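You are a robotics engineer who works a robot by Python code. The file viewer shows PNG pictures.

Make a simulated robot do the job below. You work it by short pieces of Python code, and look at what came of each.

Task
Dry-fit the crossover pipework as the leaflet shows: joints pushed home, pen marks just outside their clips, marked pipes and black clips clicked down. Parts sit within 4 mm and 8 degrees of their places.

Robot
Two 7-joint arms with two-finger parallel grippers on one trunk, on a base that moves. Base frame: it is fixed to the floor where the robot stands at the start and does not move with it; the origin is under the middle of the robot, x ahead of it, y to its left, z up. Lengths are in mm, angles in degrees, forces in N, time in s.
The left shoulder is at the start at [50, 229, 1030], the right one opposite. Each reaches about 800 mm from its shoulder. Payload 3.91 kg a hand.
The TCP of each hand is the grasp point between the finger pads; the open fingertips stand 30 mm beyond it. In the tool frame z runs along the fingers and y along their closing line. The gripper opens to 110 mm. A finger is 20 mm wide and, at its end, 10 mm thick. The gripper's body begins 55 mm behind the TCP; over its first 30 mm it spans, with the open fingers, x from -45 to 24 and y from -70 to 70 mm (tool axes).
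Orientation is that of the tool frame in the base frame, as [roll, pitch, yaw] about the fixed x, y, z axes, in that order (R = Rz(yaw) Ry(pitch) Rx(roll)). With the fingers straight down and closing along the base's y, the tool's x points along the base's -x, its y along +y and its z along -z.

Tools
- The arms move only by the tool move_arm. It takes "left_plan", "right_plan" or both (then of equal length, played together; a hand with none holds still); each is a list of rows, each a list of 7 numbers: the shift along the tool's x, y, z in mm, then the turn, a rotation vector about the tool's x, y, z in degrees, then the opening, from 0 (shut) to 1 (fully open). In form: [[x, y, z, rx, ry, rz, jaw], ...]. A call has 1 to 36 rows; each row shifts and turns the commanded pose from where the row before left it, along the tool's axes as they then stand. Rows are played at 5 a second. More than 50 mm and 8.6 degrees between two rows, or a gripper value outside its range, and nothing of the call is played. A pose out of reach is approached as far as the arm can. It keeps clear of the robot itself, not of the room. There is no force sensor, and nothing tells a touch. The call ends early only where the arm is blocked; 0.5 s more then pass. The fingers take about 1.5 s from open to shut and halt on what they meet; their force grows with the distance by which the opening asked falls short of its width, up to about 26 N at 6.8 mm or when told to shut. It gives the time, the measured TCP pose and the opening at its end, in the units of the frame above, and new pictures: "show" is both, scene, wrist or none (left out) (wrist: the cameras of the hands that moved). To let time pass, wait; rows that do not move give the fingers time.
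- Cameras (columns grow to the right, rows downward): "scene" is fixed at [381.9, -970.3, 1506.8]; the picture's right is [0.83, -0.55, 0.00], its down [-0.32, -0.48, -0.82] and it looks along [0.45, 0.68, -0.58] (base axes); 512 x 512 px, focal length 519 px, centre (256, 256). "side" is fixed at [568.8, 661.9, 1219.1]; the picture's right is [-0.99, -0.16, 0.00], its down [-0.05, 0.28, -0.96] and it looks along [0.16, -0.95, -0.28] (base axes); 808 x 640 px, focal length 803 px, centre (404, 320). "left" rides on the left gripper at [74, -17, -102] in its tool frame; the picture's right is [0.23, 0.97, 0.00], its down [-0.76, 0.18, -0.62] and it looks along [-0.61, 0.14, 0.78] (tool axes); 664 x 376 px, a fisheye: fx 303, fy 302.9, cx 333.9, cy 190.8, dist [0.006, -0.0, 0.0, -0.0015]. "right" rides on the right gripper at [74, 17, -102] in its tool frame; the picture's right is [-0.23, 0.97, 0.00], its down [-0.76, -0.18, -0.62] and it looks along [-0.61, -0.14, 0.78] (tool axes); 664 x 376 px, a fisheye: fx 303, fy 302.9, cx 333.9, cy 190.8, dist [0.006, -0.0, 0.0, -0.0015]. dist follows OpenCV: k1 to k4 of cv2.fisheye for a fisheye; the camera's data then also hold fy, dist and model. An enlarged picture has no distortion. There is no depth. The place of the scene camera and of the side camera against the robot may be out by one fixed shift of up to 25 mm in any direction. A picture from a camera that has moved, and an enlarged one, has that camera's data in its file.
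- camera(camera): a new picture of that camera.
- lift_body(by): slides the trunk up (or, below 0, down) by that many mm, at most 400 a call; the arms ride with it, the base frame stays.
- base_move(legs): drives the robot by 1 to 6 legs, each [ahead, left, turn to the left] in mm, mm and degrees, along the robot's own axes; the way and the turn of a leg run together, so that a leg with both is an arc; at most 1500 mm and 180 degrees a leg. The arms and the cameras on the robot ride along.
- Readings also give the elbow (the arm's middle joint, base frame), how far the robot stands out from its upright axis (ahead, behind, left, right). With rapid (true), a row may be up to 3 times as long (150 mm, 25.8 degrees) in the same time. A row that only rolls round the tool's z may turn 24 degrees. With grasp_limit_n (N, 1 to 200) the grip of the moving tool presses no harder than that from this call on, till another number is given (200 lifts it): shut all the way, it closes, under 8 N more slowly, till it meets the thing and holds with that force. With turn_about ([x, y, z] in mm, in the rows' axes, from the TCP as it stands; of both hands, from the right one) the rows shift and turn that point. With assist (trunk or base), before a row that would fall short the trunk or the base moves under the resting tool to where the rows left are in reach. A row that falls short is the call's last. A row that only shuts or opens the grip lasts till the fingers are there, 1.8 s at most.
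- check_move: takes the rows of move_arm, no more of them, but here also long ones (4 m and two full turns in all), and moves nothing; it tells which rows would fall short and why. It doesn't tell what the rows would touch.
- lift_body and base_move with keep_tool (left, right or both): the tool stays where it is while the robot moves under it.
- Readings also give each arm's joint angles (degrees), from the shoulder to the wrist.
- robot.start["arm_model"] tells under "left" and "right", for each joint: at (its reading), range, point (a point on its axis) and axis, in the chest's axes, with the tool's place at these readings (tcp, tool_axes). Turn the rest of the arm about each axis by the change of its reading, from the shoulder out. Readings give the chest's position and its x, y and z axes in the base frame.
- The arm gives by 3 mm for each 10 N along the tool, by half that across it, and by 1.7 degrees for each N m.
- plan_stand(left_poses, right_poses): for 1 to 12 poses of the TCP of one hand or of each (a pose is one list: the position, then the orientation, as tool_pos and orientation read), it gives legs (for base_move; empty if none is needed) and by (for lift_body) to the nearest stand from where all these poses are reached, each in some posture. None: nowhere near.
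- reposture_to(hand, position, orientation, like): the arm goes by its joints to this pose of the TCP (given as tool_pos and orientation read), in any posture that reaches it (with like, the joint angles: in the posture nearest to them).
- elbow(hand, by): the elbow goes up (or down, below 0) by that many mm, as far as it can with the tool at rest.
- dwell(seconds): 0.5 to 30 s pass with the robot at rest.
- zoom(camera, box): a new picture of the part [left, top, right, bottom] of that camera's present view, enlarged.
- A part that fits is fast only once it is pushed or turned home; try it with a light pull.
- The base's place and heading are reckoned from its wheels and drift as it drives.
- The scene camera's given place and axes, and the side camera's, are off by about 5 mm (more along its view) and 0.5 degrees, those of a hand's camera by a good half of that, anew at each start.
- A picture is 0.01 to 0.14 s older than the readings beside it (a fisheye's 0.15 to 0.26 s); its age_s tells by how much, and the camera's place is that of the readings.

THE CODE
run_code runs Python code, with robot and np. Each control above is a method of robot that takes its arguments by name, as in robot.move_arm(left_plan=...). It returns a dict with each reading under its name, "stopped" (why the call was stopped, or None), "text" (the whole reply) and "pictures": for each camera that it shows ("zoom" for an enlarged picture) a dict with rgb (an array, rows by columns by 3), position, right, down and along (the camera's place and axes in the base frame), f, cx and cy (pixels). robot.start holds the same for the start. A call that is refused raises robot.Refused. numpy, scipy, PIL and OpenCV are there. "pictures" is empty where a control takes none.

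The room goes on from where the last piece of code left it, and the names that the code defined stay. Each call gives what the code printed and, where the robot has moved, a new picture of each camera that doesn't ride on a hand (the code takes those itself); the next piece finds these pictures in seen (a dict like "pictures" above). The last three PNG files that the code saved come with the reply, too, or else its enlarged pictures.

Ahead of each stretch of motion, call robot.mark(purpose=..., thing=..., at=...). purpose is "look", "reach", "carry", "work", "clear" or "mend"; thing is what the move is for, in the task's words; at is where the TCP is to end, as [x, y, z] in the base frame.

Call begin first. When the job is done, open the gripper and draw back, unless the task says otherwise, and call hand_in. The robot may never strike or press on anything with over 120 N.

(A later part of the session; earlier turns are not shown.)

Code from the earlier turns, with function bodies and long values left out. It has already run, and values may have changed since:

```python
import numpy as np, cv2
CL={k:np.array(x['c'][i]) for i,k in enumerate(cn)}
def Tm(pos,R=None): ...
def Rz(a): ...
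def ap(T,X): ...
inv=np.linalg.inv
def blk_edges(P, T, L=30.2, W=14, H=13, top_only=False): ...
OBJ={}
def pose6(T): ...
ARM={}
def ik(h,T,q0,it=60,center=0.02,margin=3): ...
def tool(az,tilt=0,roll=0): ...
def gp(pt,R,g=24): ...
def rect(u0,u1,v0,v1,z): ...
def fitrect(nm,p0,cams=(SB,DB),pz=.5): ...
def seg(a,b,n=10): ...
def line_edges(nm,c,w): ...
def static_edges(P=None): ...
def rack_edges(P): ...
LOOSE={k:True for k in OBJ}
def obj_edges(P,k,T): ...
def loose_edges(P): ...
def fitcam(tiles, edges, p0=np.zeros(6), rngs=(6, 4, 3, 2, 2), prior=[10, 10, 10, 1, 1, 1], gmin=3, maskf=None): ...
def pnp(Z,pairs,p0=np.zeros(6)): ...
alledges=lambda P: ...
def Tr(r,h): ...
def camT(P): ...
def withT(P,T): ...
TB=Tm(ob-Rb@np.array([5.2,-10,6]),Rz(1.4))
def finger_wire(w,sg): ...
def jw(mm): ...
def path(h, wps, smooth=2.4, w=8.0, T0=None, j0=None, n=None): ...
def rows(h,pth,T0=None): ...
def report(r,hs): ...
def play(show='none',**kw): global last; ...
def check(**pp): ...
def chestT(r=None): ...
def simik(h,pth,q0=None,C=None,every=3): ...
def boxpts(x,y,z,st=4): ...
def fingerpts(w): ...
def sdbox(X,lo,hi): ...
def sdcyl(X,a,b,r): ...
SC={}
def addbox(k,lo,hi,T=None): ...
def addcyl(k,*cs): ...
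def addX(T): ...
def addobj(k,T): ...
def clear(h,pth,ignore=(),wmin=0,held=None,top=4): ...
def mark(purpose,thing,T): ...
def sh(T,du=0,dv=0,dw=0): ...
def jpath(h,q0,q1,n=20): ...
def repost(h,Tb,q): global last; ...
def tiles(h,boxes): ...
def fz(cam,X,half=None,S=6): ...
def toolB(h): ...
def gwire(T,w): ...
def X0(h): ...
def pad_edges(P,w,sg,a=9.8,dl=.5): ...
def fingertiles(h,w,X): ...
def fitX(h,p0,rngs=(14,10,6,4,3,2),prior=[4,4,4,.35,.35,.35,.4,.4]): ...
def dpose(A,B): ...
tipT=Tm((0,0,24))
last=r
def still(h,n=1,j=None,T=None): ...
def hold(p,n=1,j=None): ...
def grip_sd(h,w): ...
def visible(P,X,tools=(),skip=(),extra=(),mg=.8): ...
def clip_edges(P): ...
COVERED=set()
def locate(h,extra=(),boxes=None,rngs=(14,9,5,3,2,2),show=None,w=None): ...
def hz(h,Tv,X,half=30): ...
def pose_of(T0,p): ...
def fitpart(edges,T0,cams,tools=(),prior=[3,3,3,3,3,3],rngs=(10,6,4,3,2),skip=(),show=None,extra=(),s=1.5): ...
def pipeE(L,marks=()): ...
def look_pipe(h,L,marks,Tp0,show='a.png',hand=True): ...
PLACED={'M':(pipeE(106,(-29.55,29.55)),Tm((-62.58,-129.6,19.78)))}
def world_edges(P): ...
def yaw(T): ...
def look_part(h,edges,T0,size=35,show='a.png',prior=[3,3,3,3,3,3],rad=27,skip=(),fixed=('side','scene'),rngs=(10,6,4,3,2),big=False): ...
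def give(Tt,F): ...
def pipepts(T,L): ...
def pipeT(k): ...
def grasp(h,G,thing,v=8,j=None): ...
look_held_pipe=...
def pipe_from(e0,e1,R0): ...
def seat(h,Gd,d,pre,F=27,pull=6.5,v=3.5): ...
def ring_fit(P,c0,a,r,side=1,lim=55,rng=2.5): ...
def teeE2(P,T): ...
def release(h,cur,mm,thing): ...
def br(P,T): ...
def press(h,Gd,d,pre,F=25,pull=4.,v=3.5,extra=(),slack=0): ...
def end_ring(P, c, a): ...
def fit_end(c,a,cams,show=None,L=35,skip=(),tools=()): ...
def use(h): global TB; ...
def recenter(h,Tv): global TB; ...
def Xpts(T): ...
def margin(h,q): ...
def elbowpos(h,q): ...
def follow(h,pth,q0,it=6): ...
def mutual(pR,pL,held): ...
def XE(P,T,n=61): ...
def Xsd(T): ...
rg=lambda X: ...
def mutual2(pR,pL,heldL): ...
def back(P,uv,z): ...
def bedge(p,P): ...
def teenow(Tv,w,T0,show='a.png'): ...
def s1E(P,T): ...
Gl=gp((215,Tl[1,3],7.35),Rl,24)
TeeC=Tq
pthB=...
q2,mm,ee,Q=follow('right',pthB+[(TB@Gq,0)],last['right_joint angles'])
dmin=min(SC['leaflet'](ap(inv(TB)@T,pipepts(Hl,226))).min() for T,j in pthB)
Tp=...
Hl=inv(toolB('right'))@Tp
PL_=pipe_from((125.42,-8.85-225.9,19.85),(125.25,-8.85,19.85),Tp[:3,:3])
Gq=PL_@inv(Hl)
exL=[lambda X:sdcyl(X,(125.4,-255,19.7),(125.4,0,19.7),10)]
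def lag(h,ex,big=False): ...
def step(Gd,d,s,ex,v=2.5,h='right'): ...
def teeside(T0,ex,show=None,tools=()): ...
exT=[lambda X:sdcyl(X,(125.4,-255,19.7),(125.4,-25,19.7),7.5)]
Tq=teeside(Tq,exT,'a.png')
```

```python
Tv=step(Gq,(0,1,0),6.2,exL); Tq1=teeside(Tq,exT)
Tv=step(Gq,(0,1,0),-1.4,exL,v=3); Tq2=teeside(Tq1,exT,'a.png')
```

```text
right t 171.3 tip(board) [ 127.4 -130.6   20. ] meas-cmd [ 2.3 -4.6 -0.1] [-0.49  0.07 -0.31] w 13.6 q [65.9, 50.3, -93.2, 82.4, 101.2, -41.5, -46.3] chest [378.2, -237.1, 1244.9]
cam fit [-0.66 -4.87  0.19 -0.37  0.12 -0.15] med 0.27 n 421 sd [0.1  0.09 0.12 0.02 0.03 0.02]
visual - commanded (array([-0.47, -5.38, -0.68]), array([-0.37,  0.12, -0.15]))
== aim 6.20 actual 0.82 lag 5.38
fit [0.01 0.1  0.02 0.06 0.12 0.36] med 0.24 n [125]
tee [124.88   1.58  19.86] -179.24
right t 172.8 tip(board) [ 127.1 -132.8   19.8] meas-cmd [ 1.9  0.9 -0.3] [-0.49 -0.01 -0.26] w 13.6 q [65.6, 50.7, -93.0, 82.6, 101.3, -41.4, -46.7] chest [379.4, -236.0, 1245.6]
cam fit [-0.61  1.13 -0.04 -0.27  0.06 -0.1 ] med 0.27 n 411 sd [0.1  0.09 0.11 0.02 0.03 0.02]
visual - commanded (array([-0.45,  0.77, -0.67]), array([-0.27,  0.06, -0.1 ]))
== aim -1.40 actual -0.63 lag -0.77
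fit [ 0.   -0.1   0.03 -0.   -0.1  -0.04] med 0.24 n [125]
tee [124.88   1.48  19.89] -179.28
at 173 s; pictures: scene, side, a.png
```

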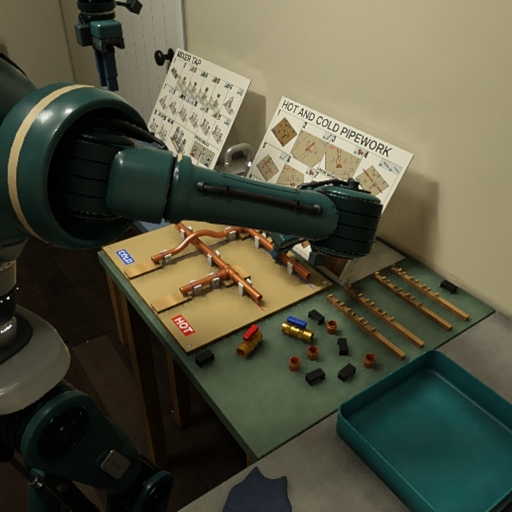

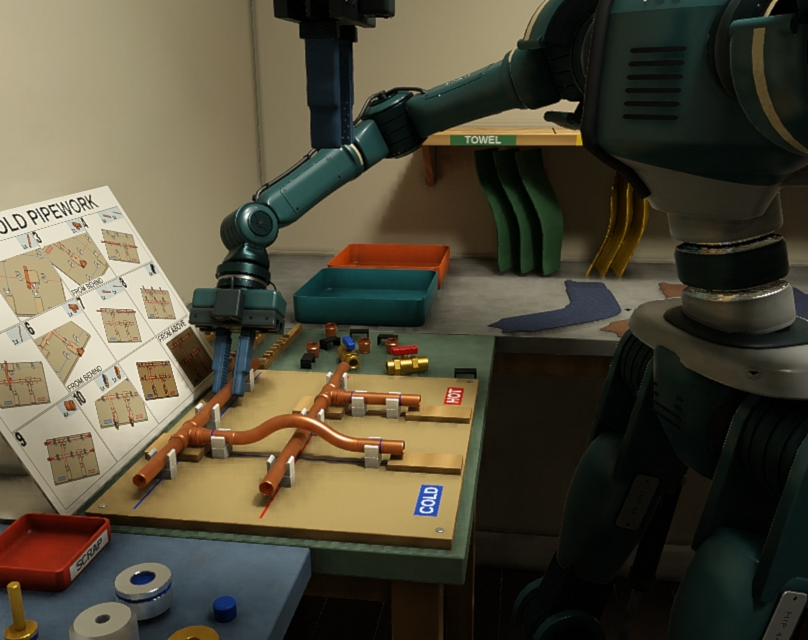

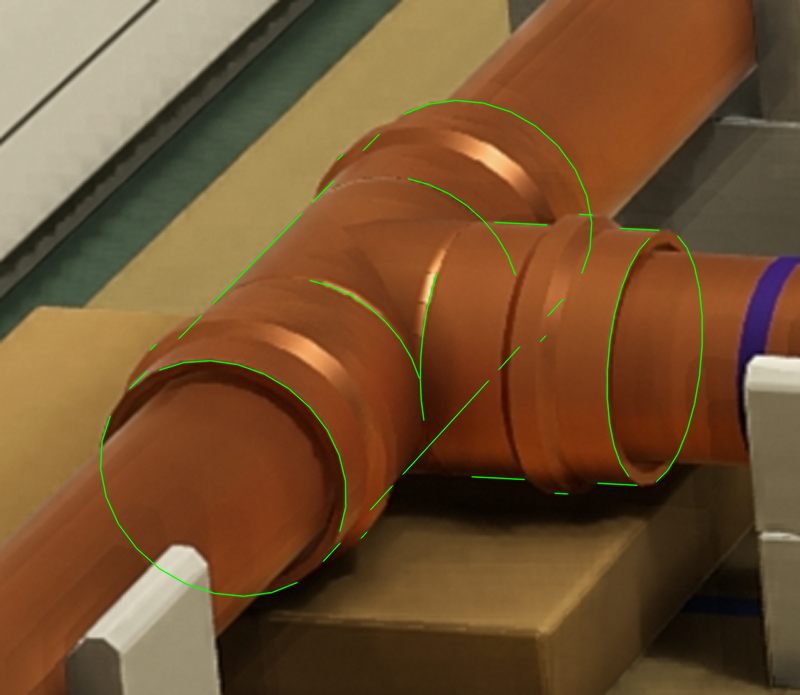

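```python
Tv=step(Gq,(0,1,0),3.0,exL); TeeC=teeside(Tq2,exT); addobj('teeC',TeeC)
PL1=Tv@Hl; print(ap(PL1,(-112.95,0,0)),ap(PL1,(112.95,0,0)))
addcyl('L1',(ap(PL1,(-112.95,0,0)),ap(PL1,(112.95,0,0)),7.5))
cur=sh(Gq,dv=1.4)
print({k:np.array(pose6(T)).tolist() for k,T in OBJ.items() if k[0]=='k'}); print(ARM['right']['rng'].T); print(LOOSE)
def kgrip(k,az,tilt=0,lean=0,depth=10.5):
    T=OBJ[k]; R=tool(az,tilt)
    return gp(T[:3,3]+[0,0,-depth],R,30)
plan=[('k2','cR',3,0),('k3','cM',-35,0),('k6','cL',1,35),('k4','hL',85,0),('k5','hM',98,0),('k1','hR',94,0)]
q0=np.array(last['right_joint angles'])
for k,c,az,t in plan:
    G=kgrip(k,az,t,depth=10.5 if t==0 else 7); H=inv(G)@OBJ[k]
    dy=90-az; P=Tm((*CL[c],31.2),Rz(dy)@OBJ[k][:3,:3]); Gp=P@inv(H)
    print(k,c); clear('right',[(TB@G,jw(40)),(TB@G@Tm((0,0,-30)),jw(40))],ignore=(k,),top=3); clear('right',[(TB@Gp,jw(40))],ignore=(c,),top=3)
    for T in(G,Gp):
        q,e=ik('right',inv(chestT())@TB@T,q0,it=60,center=.01); print('  ',q.round(),round(e,1),round(margin('right',q)))
```

```text
right t 173.9 tip(board) [ 126.7 -130.1   20.1] meas-cmd [ 1.5 -0.8  0. ] [-0.49 -0.1  -0.31] w 13.6 q [65.6, 50.4, -92.9, 82.4, 101.1, -41.5, -46.4] chest [379.1, -236.5, 1245.6]
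cam fit [-0.64 -2.06  0.08 -0.3  -0.   -0.12] med 0.25 n 421 sd [0.1  0.09 0.12 0.02 0.03 0.02]
visual - commanded (array([-0.37, -2.46, -0.59]), array([-0.3 , -0.  , -0.12]))
== aim 3.00 actual 0.54 lag 2.46
fit [-0.07  0.23  0.02 -0.08  0.07  0.39] med 0.25 n [125]
tee [124.81   1.71  19.91] -178.89
[ 124.84 -234.21   19.8 ] [125.13  -8.32  18.61]
{'k1': [-157.7, -292.5, 2.8, 0.0, 0.0, 4.4], 'k2': [75.5, -321.8, 2.8, 0.0, 0.0, -86.9], 'k3': [63.4, -409.6, 2.7, 0.0, 0.0, -125.0], 'k4': [-23.8, -435.8, 2.7, 0.0, 0.0, -5.0], 'k5': [26.8, -459.7, 2.7, 0.0, 0.0, 8.2], 'k6': [366.1, -406.1, 2.7, 0.0, 0.0, -89.3]}
[[ -66.  -23. -147.    2. -164. -115. -172.]
 [ 170.  147.  147.  144.  164.  115.  172.]]
{'tee1': False, 'tee2': False, 'vred': True, 'vblue': True, 'cap1': True, 'cap2': True, 'cap3': True, 'cap4': True, 'k1': True, 'k2': True, 'k3': True, 'k4': True, 'k5': True, 'k6': True}
k2 cR
clearance: [('finger', 'cap1', 1.2, 0), ('finger', 'table', 4.5, 0), ('finger', 'vblue', 25.9, 0)]
clearance: [('finger', 'L1', 12.0, 0), ('finger', 'board', 20.7, 0), ('finger', 'table', 32.9, 0)]
   [ 54.  67. -82.  99.  71. -67.  55.] 0.0 45
   [ 67.  45. -88.  84.  75. -75. -26.] 0.0 40
k3 cM
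clearance: [('finger', 'table', 4.4, 0), ('finger', 'cap1', 8.1, 0), ('finger', 'k5', 15.8, 0)]
clearance: [('finger', 'L1', 12.2, 0), ('finger', 'board', 20.7, 0), ('finger', 'table', 32.9, 0)]
   [ 46.  79. -79. 100.  75. -61.  83.] 0.0 44
   [ 70.  24. -88.  66.  75. -77. -23.] 0.0 38
k6 cL
clearance: [('finger', 'table', 2.2, 0), ('finger', 'wall', 19.2, 0), ('finger', 'stops315', 20.6, 0)]
clearance: [('finger', 'S1', 11.9, 0), ('finger', 'board', 18.5, 0), ('finger', 'teeC', 19.6, 0)]
   [ 57.  45. -71.  35.  70. -34.  18.] 0.0 33
   [ 58.  21. -73.  62.  82. -50. -37.] 0.0 44
k4 hL
clearance: [('finger', 'table', 4.4, 0), ('finger', 'k5', 7.8, 0), ('finger', 'cap3', 18.7, 0)]
clearance: [('finger', 'L2', 12.4, 0), ('finger', 'board', 20.7, 0), ('finger', 'table', 32.9, 0)]
   [ 43.  91. -86. 116.  68. -51. -29.] 0.0 28
   [ 69.   6. -92.  70.  72. -79.  -2.] 0.0 29
k5 hM
clearance: [('finger', 'table', 4.4, 0), ('finger', 'cap4', 7.6, 0), ('finger', 'k4', 10.3, 0)]
clearance: [('finger', 'L2', 12.5, 0), ('finger', 'board', 20.7, 0), ('finger', 'table', 32.9, 0)]
   [ 45.  89. -84. 105.  77. -53. -54.] 0.0 39
   [ 69.  29. -95.  96.  70. -77.   3.] 0.0 38
k1 hR
clearance: [('finger', 'table', 4.5, 0), ('finger', 'board', 15.5, 0), ('finger', 'vred', 20.5, 0)]
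clearance: [('finger', 'S2', 12.2, 0), ('finger', 'board', 20.7, 0), ('finger', 'teeH', 25.4, 0)]
   [ 39.  71. -93. 139.  38. -72.   7.] 0.0 5
   [ 65.  52. -93. 112.  67. -75.  -3.] 0.0 32
at 174 s; pictures: scene, side, 569_zoom.png, 570_zoom.png, 571_zoom.png
```

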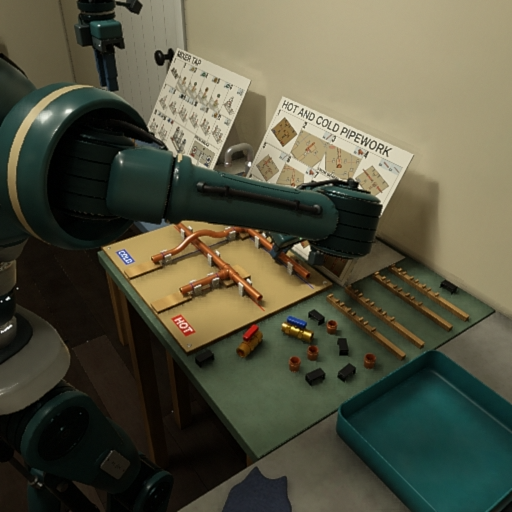

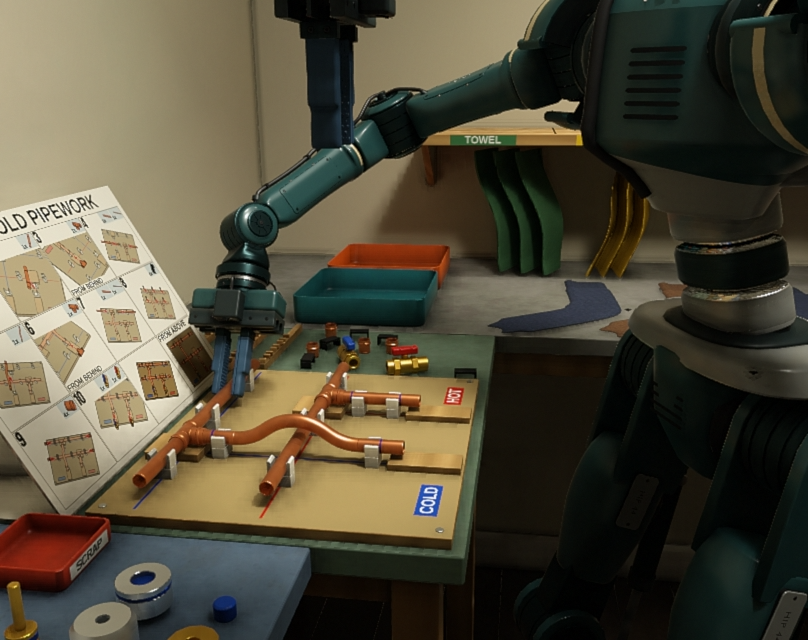

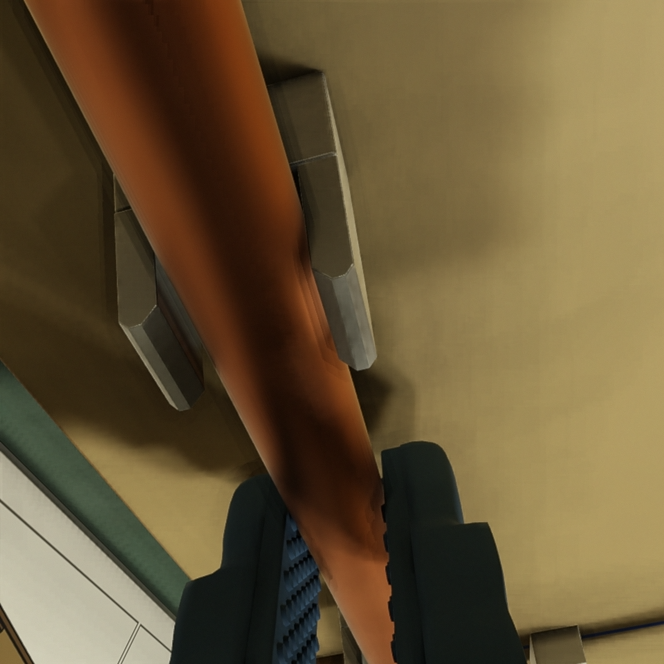

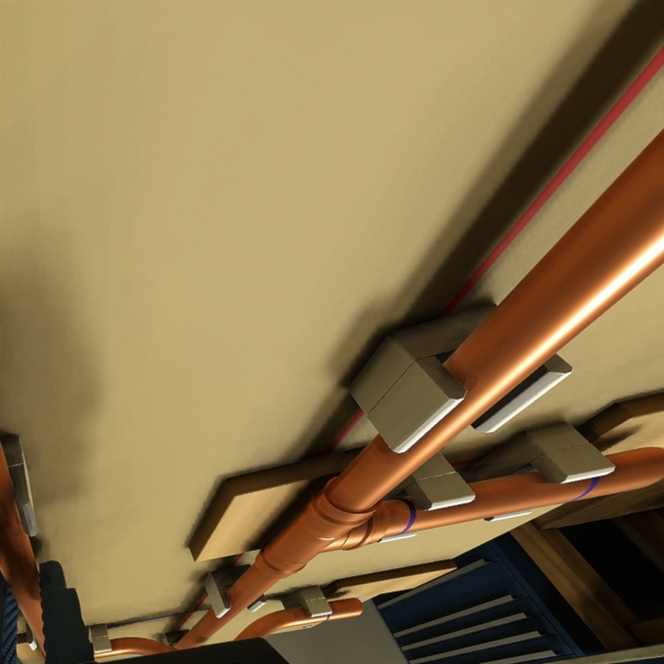

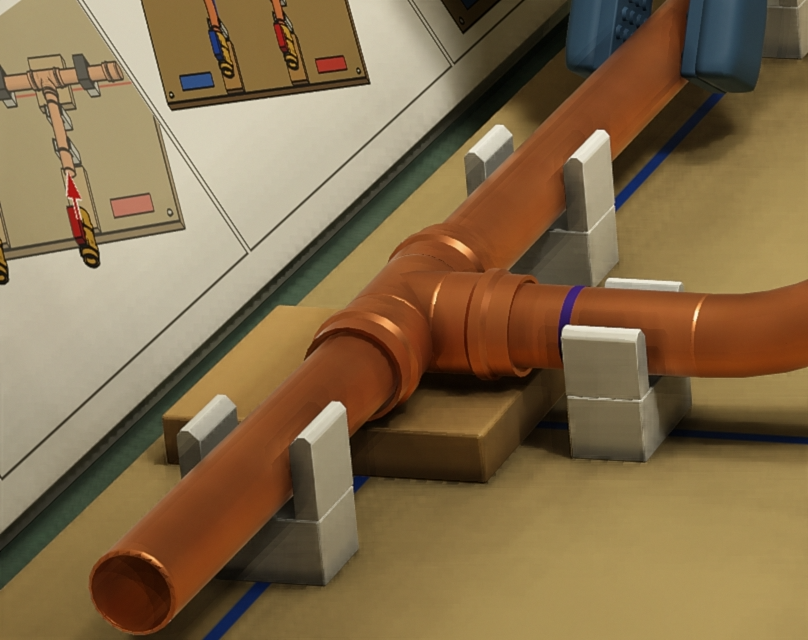

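```python
addcyl('L1',((125.3,-234.2,19.7),(125.2,-8.3,19.7),7.5))
def kE(P,T): return blk_edges(P,T,30.4,15.65,14.8)
def kpts(H): return ap(H,boxpts((-15.2,15.2),(-7.85,7.85),(-14.8,0),3))
def kaz(k,az0):
    a=yaw(OBJ[k])+90; return a+180*round((az0-a)/180)
def reach_k(k,az0,cur,j0,vias,tilt=0,depth=10.5,op=36.5,T0=None):
    G=kgrip(k,kaz(k,az0),tilt,depth=depth)
    pth=path('right',vias+[(sh(G,dw=48),42,jw(op)),(sh(G,dw=depth+9),14,jw(op))],T0=TB@cur,j0=jw(j0),w=8.4)
    clear('right',pth[2:]+[(TB@G,jw(op))],top=5); q,mm,ee,Q=follow('right',pth,last['right_joint angles']); print('rows',len(pth),'margin',round(mm),round(ee,1))
    return G,pth
def see_k(k,fixed=('side',)):
    Tv,tl=locate('right'); recenter('right',Tv); T0=OBJ[k]
    cams=[hz('right',Tv,T0[:3,3],30)]+[fz(c,T0[:3,3]) for c in fixed]
    T=fitpart(kE,T0,cams,[('right',Tv,last['right_grip_width'])],skip=(k,),prior=[2,2,.05,.01,.01,3],rngs=(12,8,5,3,2),show='a.png'); print('clip',np.array(pose6(T))); return T
G,pth=reach_k('k2',3,cur,24,[(sh(cur,dv=-12,dw=35),17,jw(26))],op=35.5)
release('right',cur,24,'long pipe')
mark('reach','black clip',G); r=play(right=hold(pth,2))
T=see_k('k2',('side','scene'))
```

```text
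clearance: [('finger', 'k2', 2.5, 16), ('finger', 'cap1', 3.4, 16), ('finger', 'table', 4.5, 16), ('finger', 'L1', 12.2, 5), ('finger', 'cR', 13.7, 3)]
rows 18 margin 39 0.0
right t 174.6 tip(board) [ 127.  -130.6   18.7] meas-cmd [ 2.   0.2 -1.4] [-0.21  0.5  -0.24] w 23.9 q [65.3, 50.3, -92.6, 82.1, 101.8, -41.6, -47.1] chest [379.1, -236.0, 1245.5]
right t 178.7 tip(board) [  76.7 -321.3   17.3] meas-cmd [ 1.2  0.6 -0.5] [-0.21  0.08 -0.19] w 35.8 q [73.1, 68.0, -102.9, 101.3, 77.1, -63.7, 57.5] chest [379.1, -235.3, 1244.9]
cam fit [-2.05 -0.17 -0.42 -0.01 -0.07 -0.05] med 0.25 n 424 sd [0.07 0.04 0.03 0.01 0.03 0.01]
visual - commanded (array([-1.9 , -0.26, -0.33]), array([-0.01, -0.07, -0.05]))
shift [-1.9  -0.26 -0.33]
fit [-0.03  0.01 -0.04 -0.   -0.    0.29] med 0.23 n [34, 24, 22]
clip [  75.5 -321.8    2.7   -0.    -0.   -86.6]
at 179 s; pictures: scene, side, a.png
```

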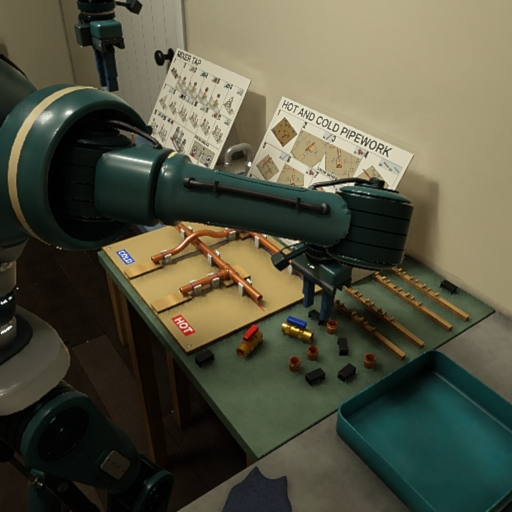

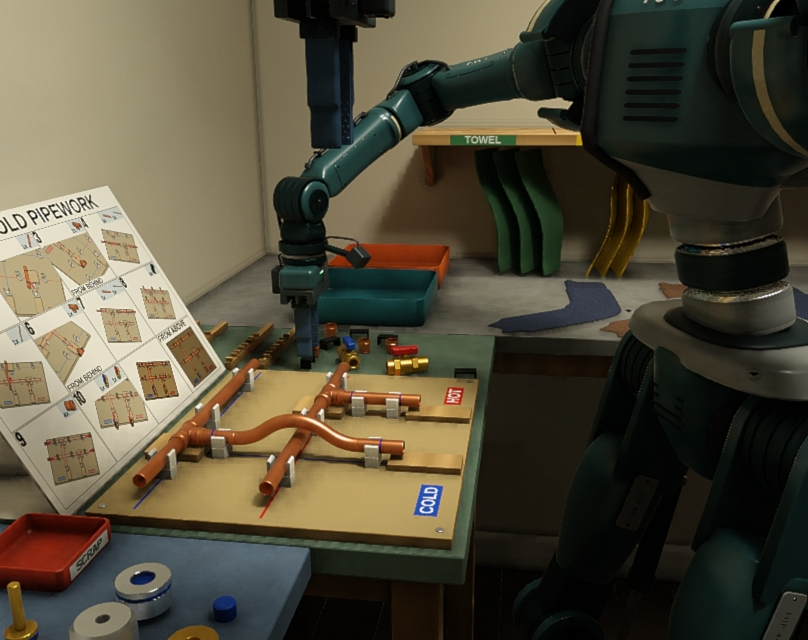

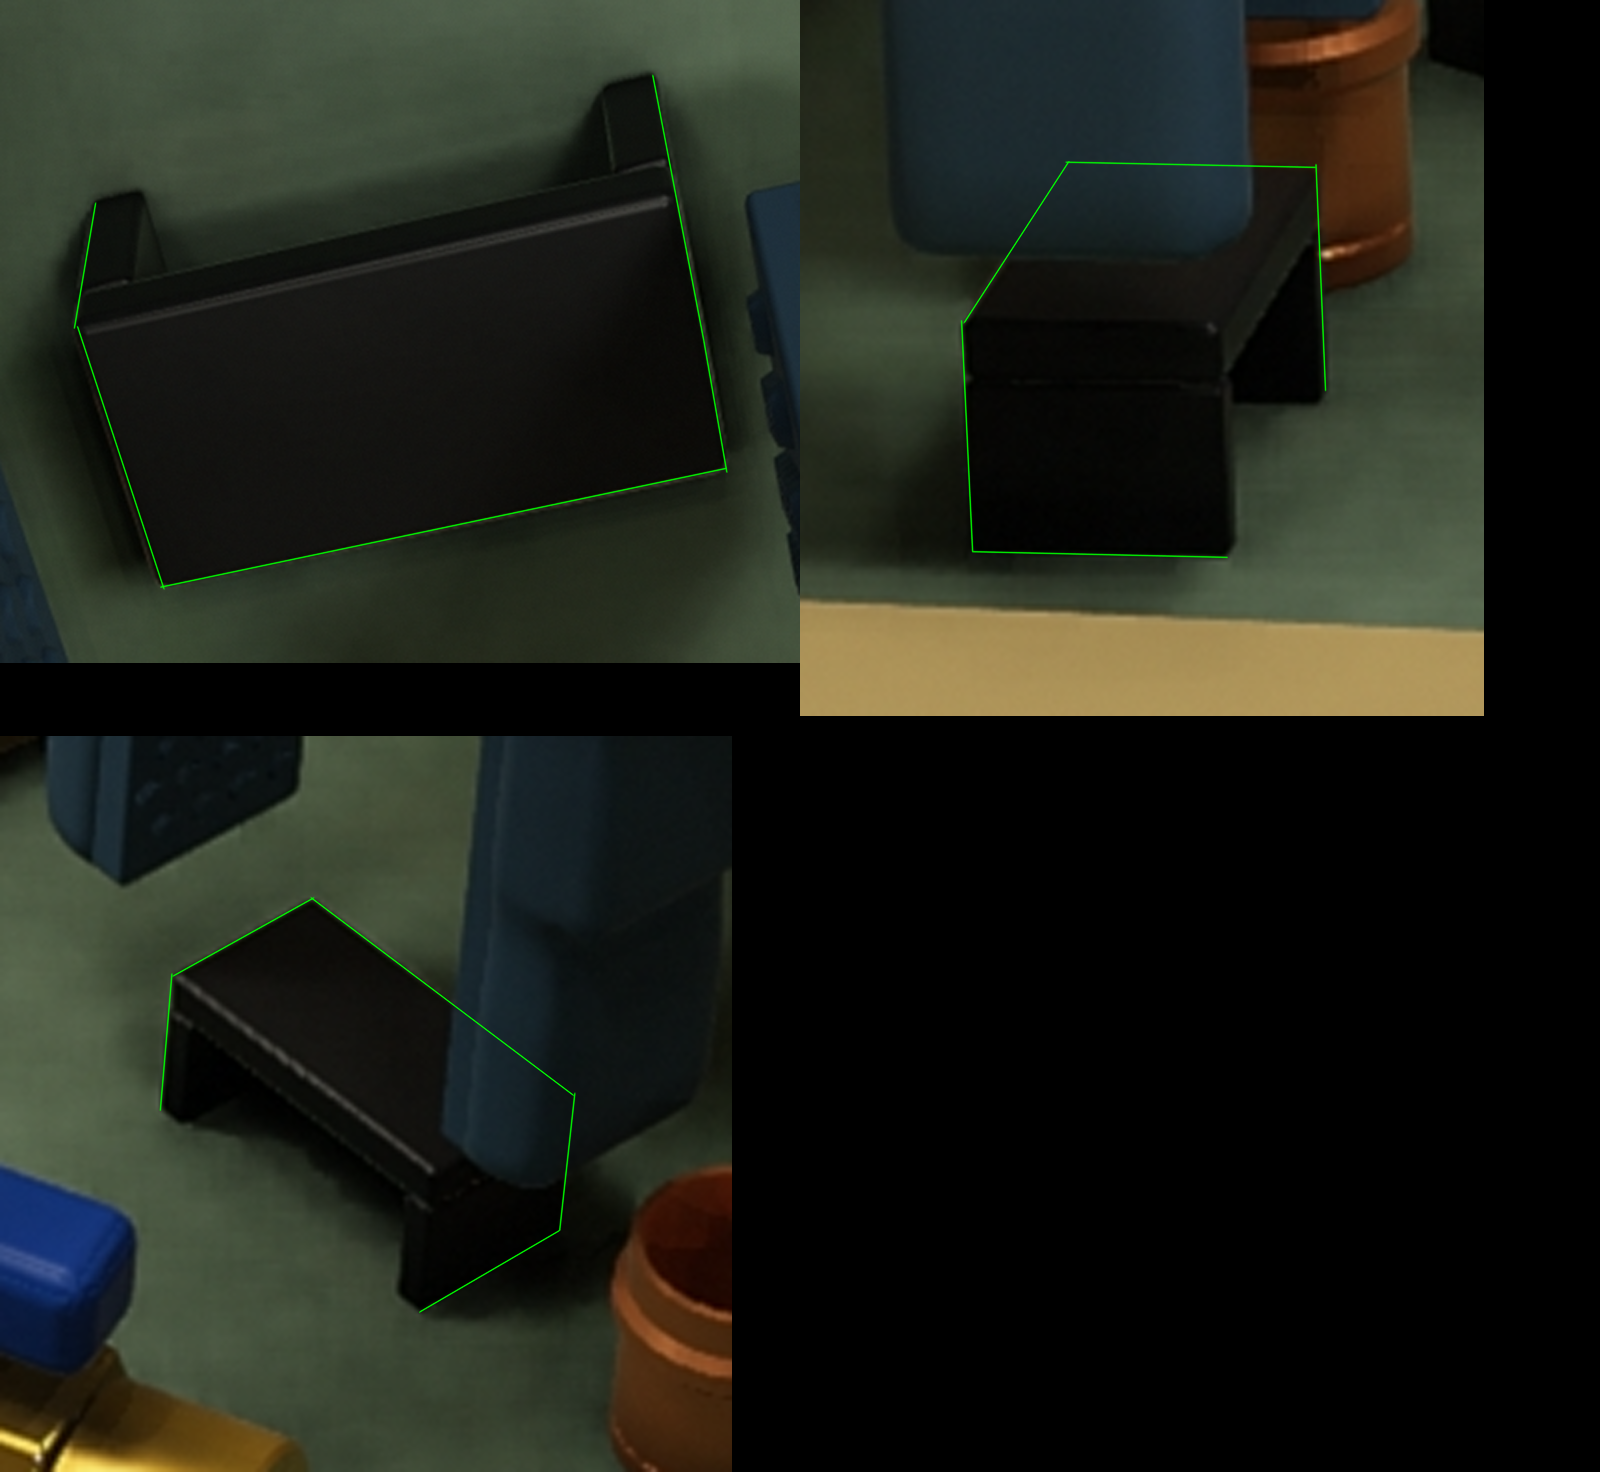

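```python
def take_k(k,T,c,az0,vias,tilt=0,depth=10.5,azp=90):
    OBJ[k]=T; G=kgrip(k,kaz(k,az0),tilt,depth=depth); H=inv(G)@T
    w=grasp('right',G,'black clip')
    if not 28<w<31.5: print('bad grip',w); return None
    del SC[k]; LOOSE[k]=False
    P=Tm((*CL[c],31.2),Rz(azp-kaz(k,az0))@T[:3,:3]); Gp=P@inv(H)
    pth=path('right',[(sh(G,dw=24),13,0)]+vias+[(sh(Gp,dw=42),42,0),(sh(Gp,dw=16),13,0)],w=8.4)
    clear('right',pth[2:],held=kpts(H),wmin=30.4,top=4); q,mm,ee,Q=follow('right',pth,last['right_joint angles']); print('rows',len(pth),'margin',round(mm),round(ee,1))
    if ee>1: return None
    mark('carry','black clip',Gp); r=play(right=hold(pth,2))
    T0=toolB('right')@H; ex=[lambda X:np.linalg.norm(X-T0[:3,3]-[0,0,-6],axis=1)-20]
    Tv,tl=locate('right',extra=ex,rngs=(24,16,9,5,3,2,2)); T0=Tv@H
    cams=[hz('right',Tv,T0[:3,3]-[0,0,8],30)]+[fz('side',T0[:3,3])]
    Tk=fitpart(kE,T0,cams,[('right',Tv,29)],prior=[1,2,2,2,.5,.5],rngs=(12,8,5,3,2),show='a.png'); recenter('right',Tv); print('clip vs hover',dpose(Tk,sh(P,dw=16)))
    return P,Tk,Tv
out=take_k('k2',T,'cR',3,[(Tm((85,-305,85),tool(25,0)),40,0)])
```

```text
right t 180.3 tip(board) [  76.3 -322.    -1.5] meas-cmd [ 0.8 -0.2  0.2] [-0.11  0.09  0.02] w 30.3 q [70.9, 66.4, -103.3, 98.6, 76.4, -61.2, 56.5] chest [379.0, -235.4, 1244.9]
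clearance: [('held', 'cR', 4.7, 14), ('held', 'L1', 5.2, 14), ('finger', 'cR', 9.6, 14), ('finger', 'cap1', 10.4, 0)]
rows 17 margin 34 0.0
right t 184.2 tip(board) [ 126.9 -186.4   42.1] meas-cmd [ 1.5  0.5 -0.6] [-0.   0.1 -0.1] w 29.8 q [79.0, 44.7, -101.7, 84.3, 83.8, -70.1, -25.1] chest [379.0, -236.7, 1241.3]
cam fit [ 1.42 -0.33  0.38  0.08  0.24  0.13] med 0.25 n 282 sd [0.09 0.21 0.1  0.04 0.03 0.03]
visual - commanded (array([ 0.71, -0.11,  0.42]), array([0.08, 0.24, 0.13]))
fit [-0.07  0.41 -0.24 -0.1  -0.14  0.07] med 0.03 n [7, 9]
shift [ 0.71 -0.11  0.42]
clip vs hover (array([0.66, 0.29, 0.18]), array([-0.02,  0.1 ,  0.2 ]))
at 184 s; pictures: scene, side, a.png
```

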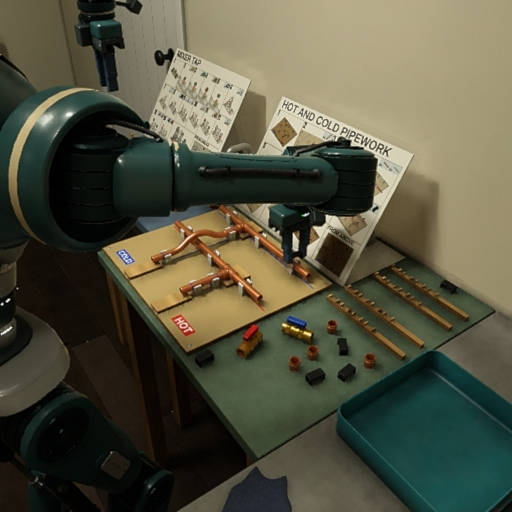

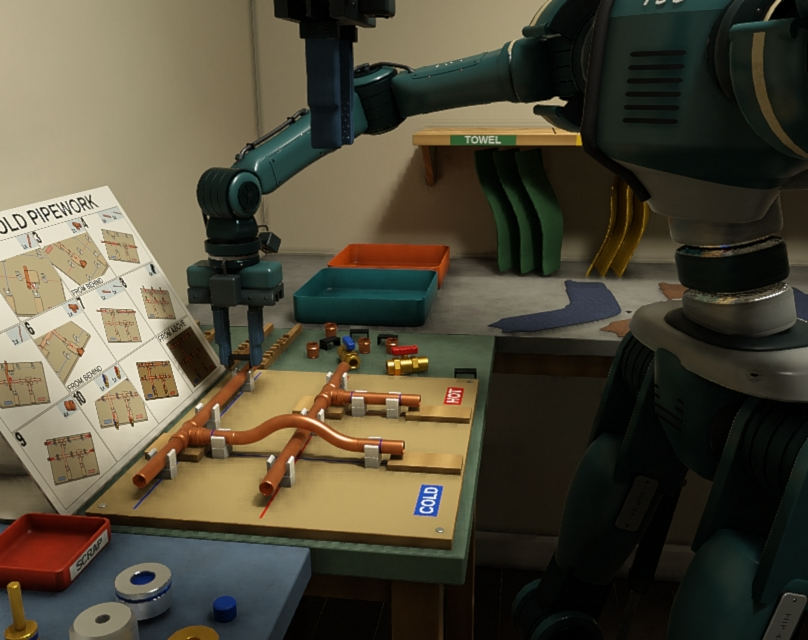

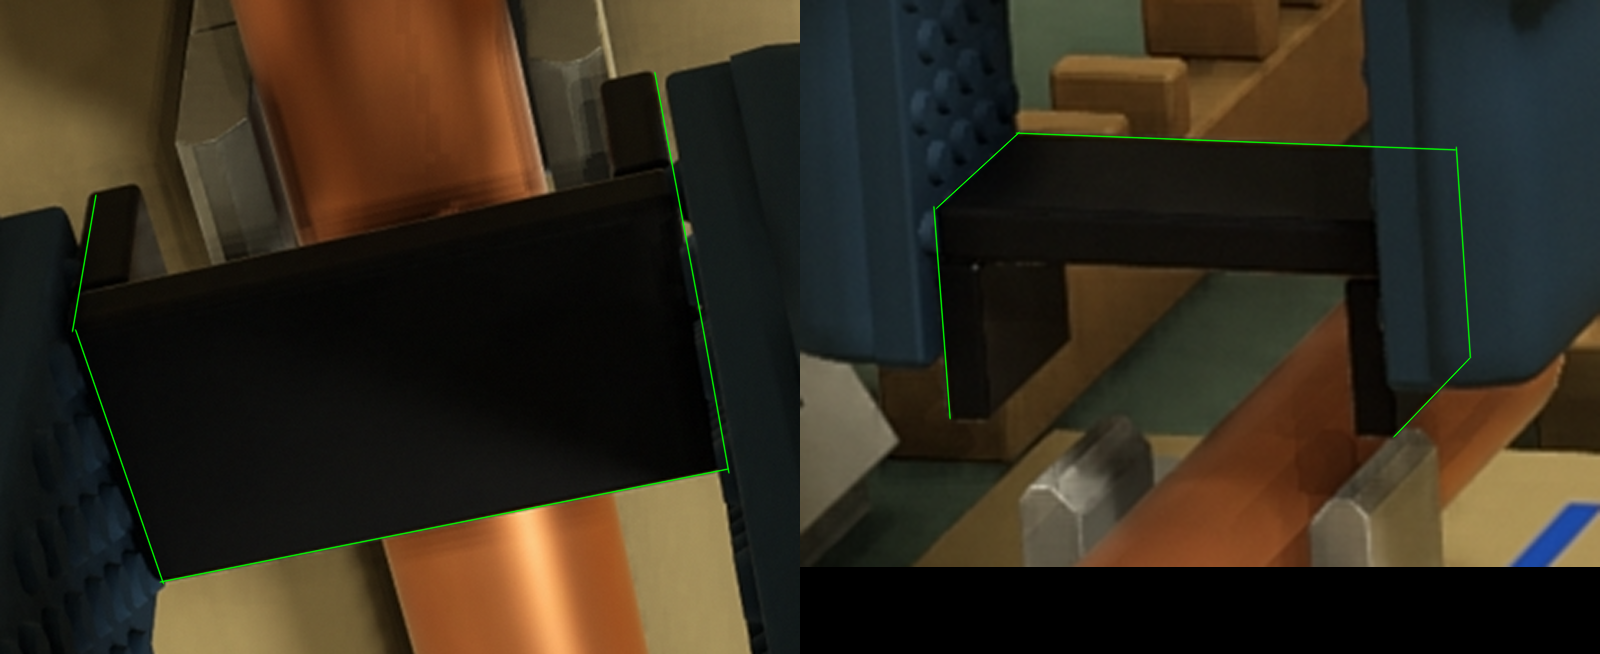

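```python
def click_k(out,c,F=20,pull=7.5):
    P,Tk,Tv=out; Hk=inv(toolB('right'))@Tk
    Hk=inv(Tm(toolB('right')[:3,3],toolB('right')[:3,:3]))@Tk
    Gp=sh(toolB('right'),*(P[:3,3]-Tk[:3,3]))
    COVERED.add(c) if isinstance(COVERED,set) else COVERED.append(c)
    ex=[lambda X:np.linalg.norm(X-P[:3,3]-[0,0,-6],axis=1)-20]
    mark('work','black clip',Gp)
    res=press('right',Gp,(0,0,-1),[(sh(Gp,dw=12),3),(sh(Gp,dw=9),3)],F=F,pull=pull,v=4.5,extra=ex)
    T2=res[1] if res else locate('right',extra=ex,rngs=(36,24,14,8,4,3,2))[0]
    T0=T2@inv(Tv)@Tk
    cams=[hz('right',T2,T0[:3,3]-[0,0,8],30)]+[fz('side',T0[:3,3])]
    T=fitpart(kE,T0,cams,[('right',T2,29)],skip=(c,),prior=[1,1,2,1,.5,.5],rngs=(12,8,5,3,2),show='a.png'); print('clip vs place',dpose(T,P))
    return res,T
res,Tk=click_k(out,'cR')
```

```text
right t 186.5 tip(board) [ 126.9 -188.3   26.2] meas-cmd [ 1.4 -1.1  5.2] [ 0.1  0.1 -0.1] w 29.8 q [77.0, 43.8, -101.7, 82.5, 83.0, -68.5, -25.6] chest [377.0, -235.9, 1242.2]
cam fit [0.35 0.1  6.21 0.13 0.18 0.12] med 0.23 n 232 sd [0.09 0.22 0.09 0.04 0.03 0.03]
visual - commanded (array([-0.21,  0.42,  6.32]), array([0.13, 0.18, 0.12]))
pushed: hand is -0.32 past the expected home, aim 6.00
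right t 187.8 tip(board) [ 126.8 -188.3   26.3] meas-cmd [ 1.4 -1.1 -3.2] [ 0.1  0.2 -0.1] w 29.8 q [77.1, 44.0, -101.6, 83.0, 82.9, -68.6, -25.3] chest [379.1, -236.0, 1242.2]
cam fit [ 0.67  0.11 -2.27  0.11  0.33  0.14] med 0.24 n 241 sd [0.08 0.21 0.09 0.04 0.03 0.03]
visual - commanded (array([-0.24,  0.39, -2.22]), array([0.11, 0.33, 0.14]))
pulled: hand came back 0.03 of 2.25 asked
fit [ 0.18 -0.21  0.28 -0.05 -0.03 -0.06] med 0.02 n [7, 9]
clip vs place (array([-0.05,  0.18,  0.63]), array([-0.04,  0.16,  0.14]))
at 188 s; pictures: scene, side, a.png
```

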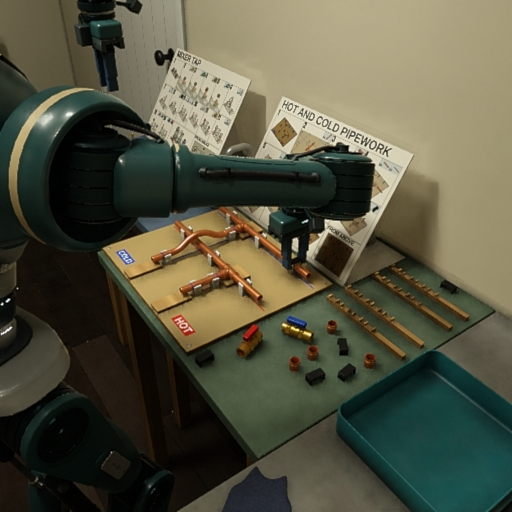

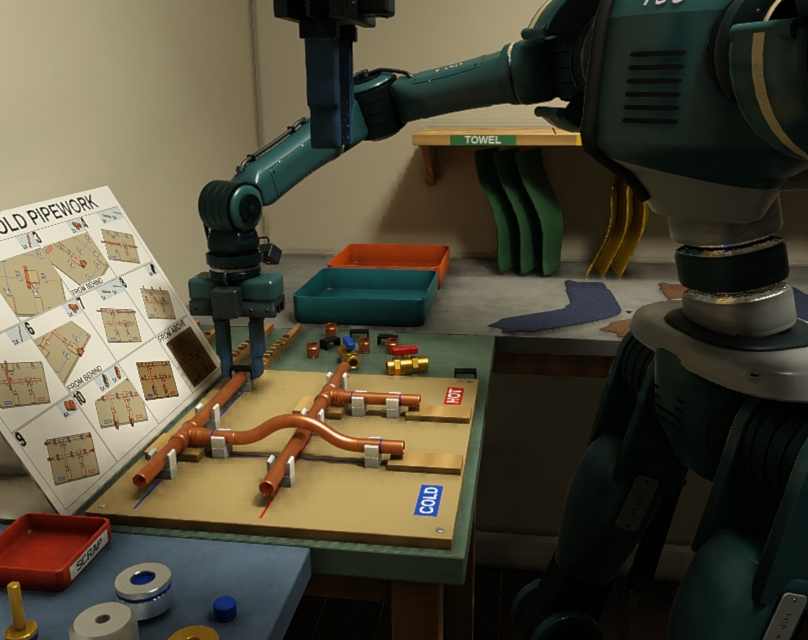

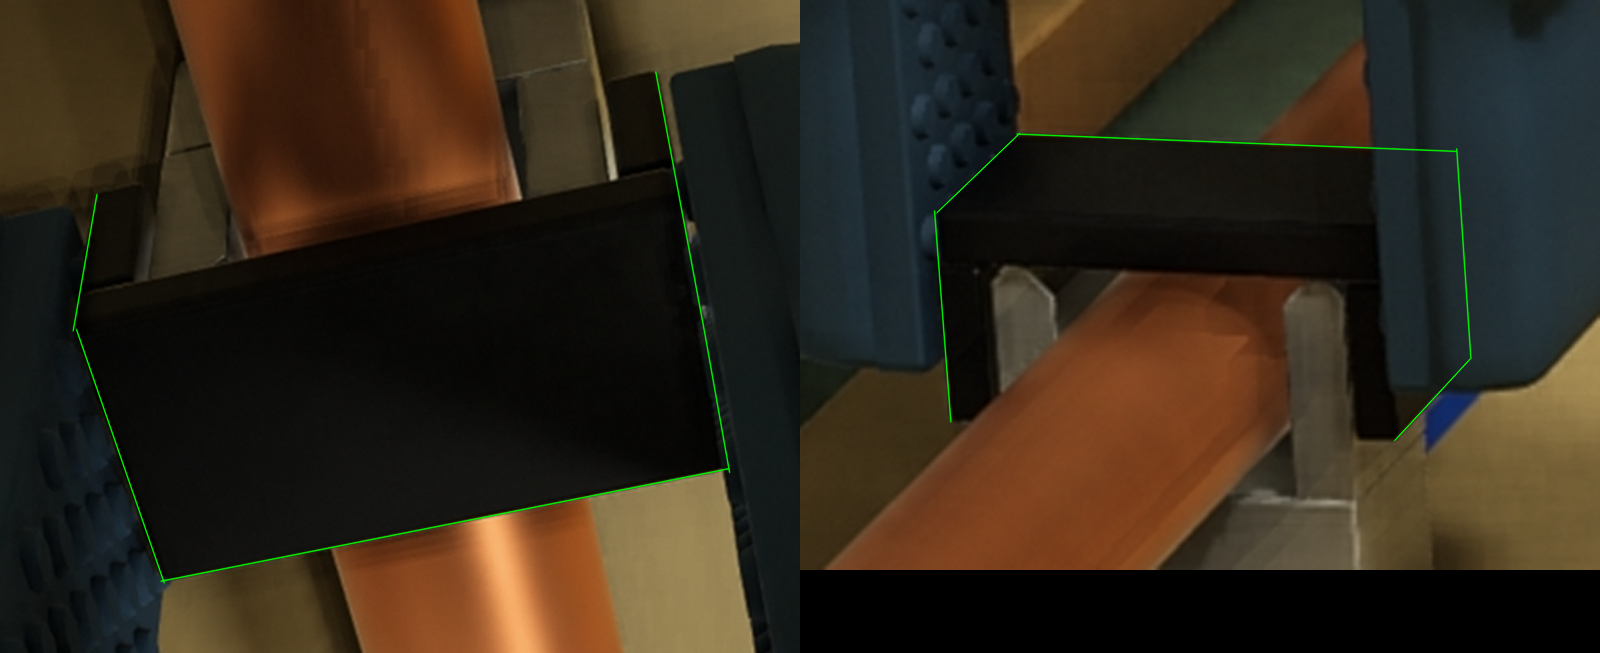

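```python
KP={}
def done_k(c,T):
    KP[c]=T; addobj('k_'+c,T)
done_k('cR',Tk); cur=res[0]
G,pth=reach_k('k3',-35,cur,37,[(sh(cur,dw=30),15,jw(37))])
release('right',cur,37,'black clip')
mark('reach','black clip',G); r=play(right=hold(pth,2))
T=see_k('k3')
```

```text
clearance: [('finger', 'k3', 3.0, 20), ('finger', 'table', 4.4, 20), ('finger', 'cap1', 9.8, 20), ('finger', 'k_cR', 12.7, 0), ('finger', 'cR', 17.5, 0)]
rows 22 margin 38 0.0
right t 188.5 tip(board) [ 127.6 -188.4   25.4] meas-cmd [ 2.2 -1.2 -1.9] [ 0.1  0.2 -0.1] w 37.2 q [76.9, 44.0, -101.5, 82.6, 83.0, -68.5, -25.6] chest [379.0, -236.3, 1242.3]
right t 193.4 tip(board) [  65.7 -410.1   17.2] meas-cmd [ 2.4 -0.5 -0.5] [ 0.17  0.25 -0.13] w 37.2 q [70.1, 80.4, -102.2, 101.7, 79.4, -59.9, 82.9] chest [379.4, -236.6, 1246.0]
cam fit [ 0.44 -0.51  0.47  0.14  0.21  0.06] med 0.3 n 320 sd [0.17 0.09 0.04 0.03 0.06 0.02]
visual - commanded (array([ 0.02, -0.15,  0.16]), array([0.14, 0.21, 0.06]))
shift [ 0.02 -0.15  0.16]
fit [-0.04  0.1   0.04  0.   -0.    0.74] med 0.26 n [35, 34]
clip [  63.3 -409.5    2.8   -0.     0.  -124.2]
at 193 s; pictures: scene, side, a.png
```

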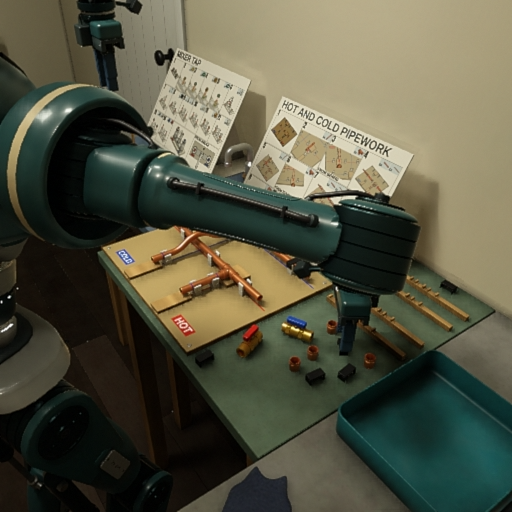

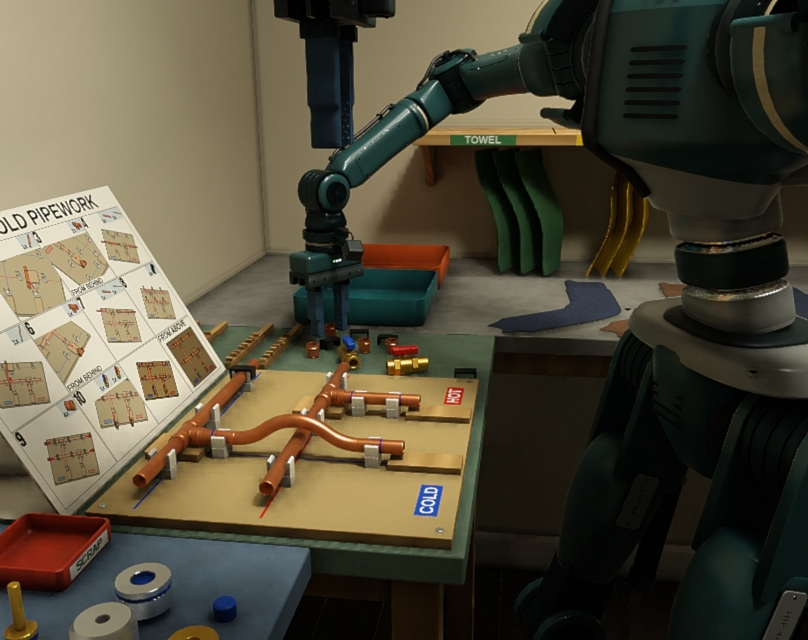

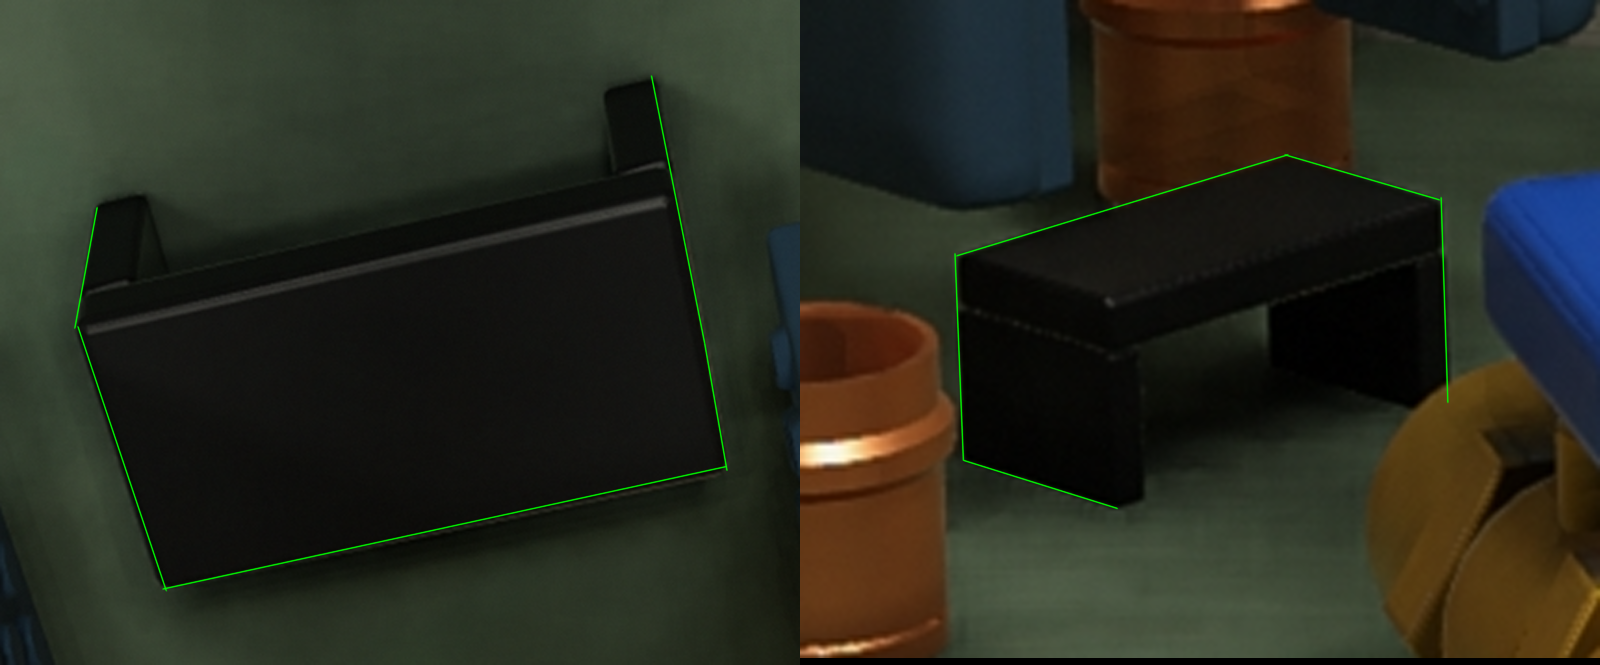

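```python
out=take_k('k3',T,'cM',-35,[(Tm((70,-375,95),tool(-12,0)),40,0)])
if out and np.abs(dpose(out[1],sh(out[0],dw=16))[0]).max()<2.5: res,Tk=click_k(out,'cM')
```

```text
right t 195.0 tip(board) [  64.7 -409.6   -1.9] meas-cmd [ 1.6 -0.  -0.1] [-0.    0.36 -0.47] w 30.0 q [67.9, 78.5, -102.9, 99.4, 78.9, -56.9, 82.5] chest [379.4, -236.5, 1246.0]
clearance: [('held', 'cM', 4.7, 19), ('held', 'L1', 5.2, 19), ('finger', 'cM', 9.6, 19), ('finger', 'cap1', 12.5, 0)]
rows 22 margin 31 0.0
right t 199.9 tip(board) [125.5 -65.8  42.8] meas-cmd [ 0.  -1.4  0.1] [ 0.1  0.  -0.2] w 29.9 q [77.9, 24.0, -99.7, 67.2, 85.2, -72.2, -21.6] chest [378.0, -236.1, 1245.1]
cam fit [ 0.35 -0.99  0.23  0.26  0.06 -0.04] med 0.24 n 402 sd [0.1  0.15 0.09 0.04 0.03 0.02]
visual - commanded (array([ 0.28, -0.41,  0.54]), array([ 0.26,  0.06, -0.04]))
fit [ 0.01  0.47 -1.17  0.25 -0.08 -0.12] med 0.06 n [7, 8]
shift [ 0.28 -0.41  0.54]
clip vs hover (array([ 0.29,  0.04, -0.63]), array([ 0.51, -0.03, -0.16]))
right t 202.0 tip(board) [126.8 -65.   28.3] meas-cmd [ 1.4 -0.1  6.4] [ 0.  -0.  -0.2] w 29.9 q [76.1, 23.0, -99.7, 65.0, 84.4, -71.1, -22.4] chest [377.5, -237.2, 1245.4]
cam fit [-8.65 -6.56 13.23  1.61 -3.66 -1.53] med 0.63 n 304 sd [0.2  0.22 0.2  0.06 0.07 0.04]
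visual - commanded (array([ 1.37, -3.57, 16.63]), array([ 1.61, -3.66, -1.53]))
pushed: hand is -10.63 past the expected home, aim 6.00
cam fit [-7.    0.09 10.49  0.13 -2.71 -0.07] med 0.43 n 296 sd [0.18 0.22 0.1  0.07 0.05 0.03]
visual - commanded (array([-0.89,  0.37, 11.56]), array([ 0.13, -2.71, -0.07]))
fit [-0.14 -0.92  1.38 -0.09 -0.1  -0.17] med 0.1 n [7, 4]
clip vs place (array([-1.2 , -0.55,  6.93]), array([ 0.3 , -2.89, -0.35]))
at 202 s; pictures: scene, side, a.png
```

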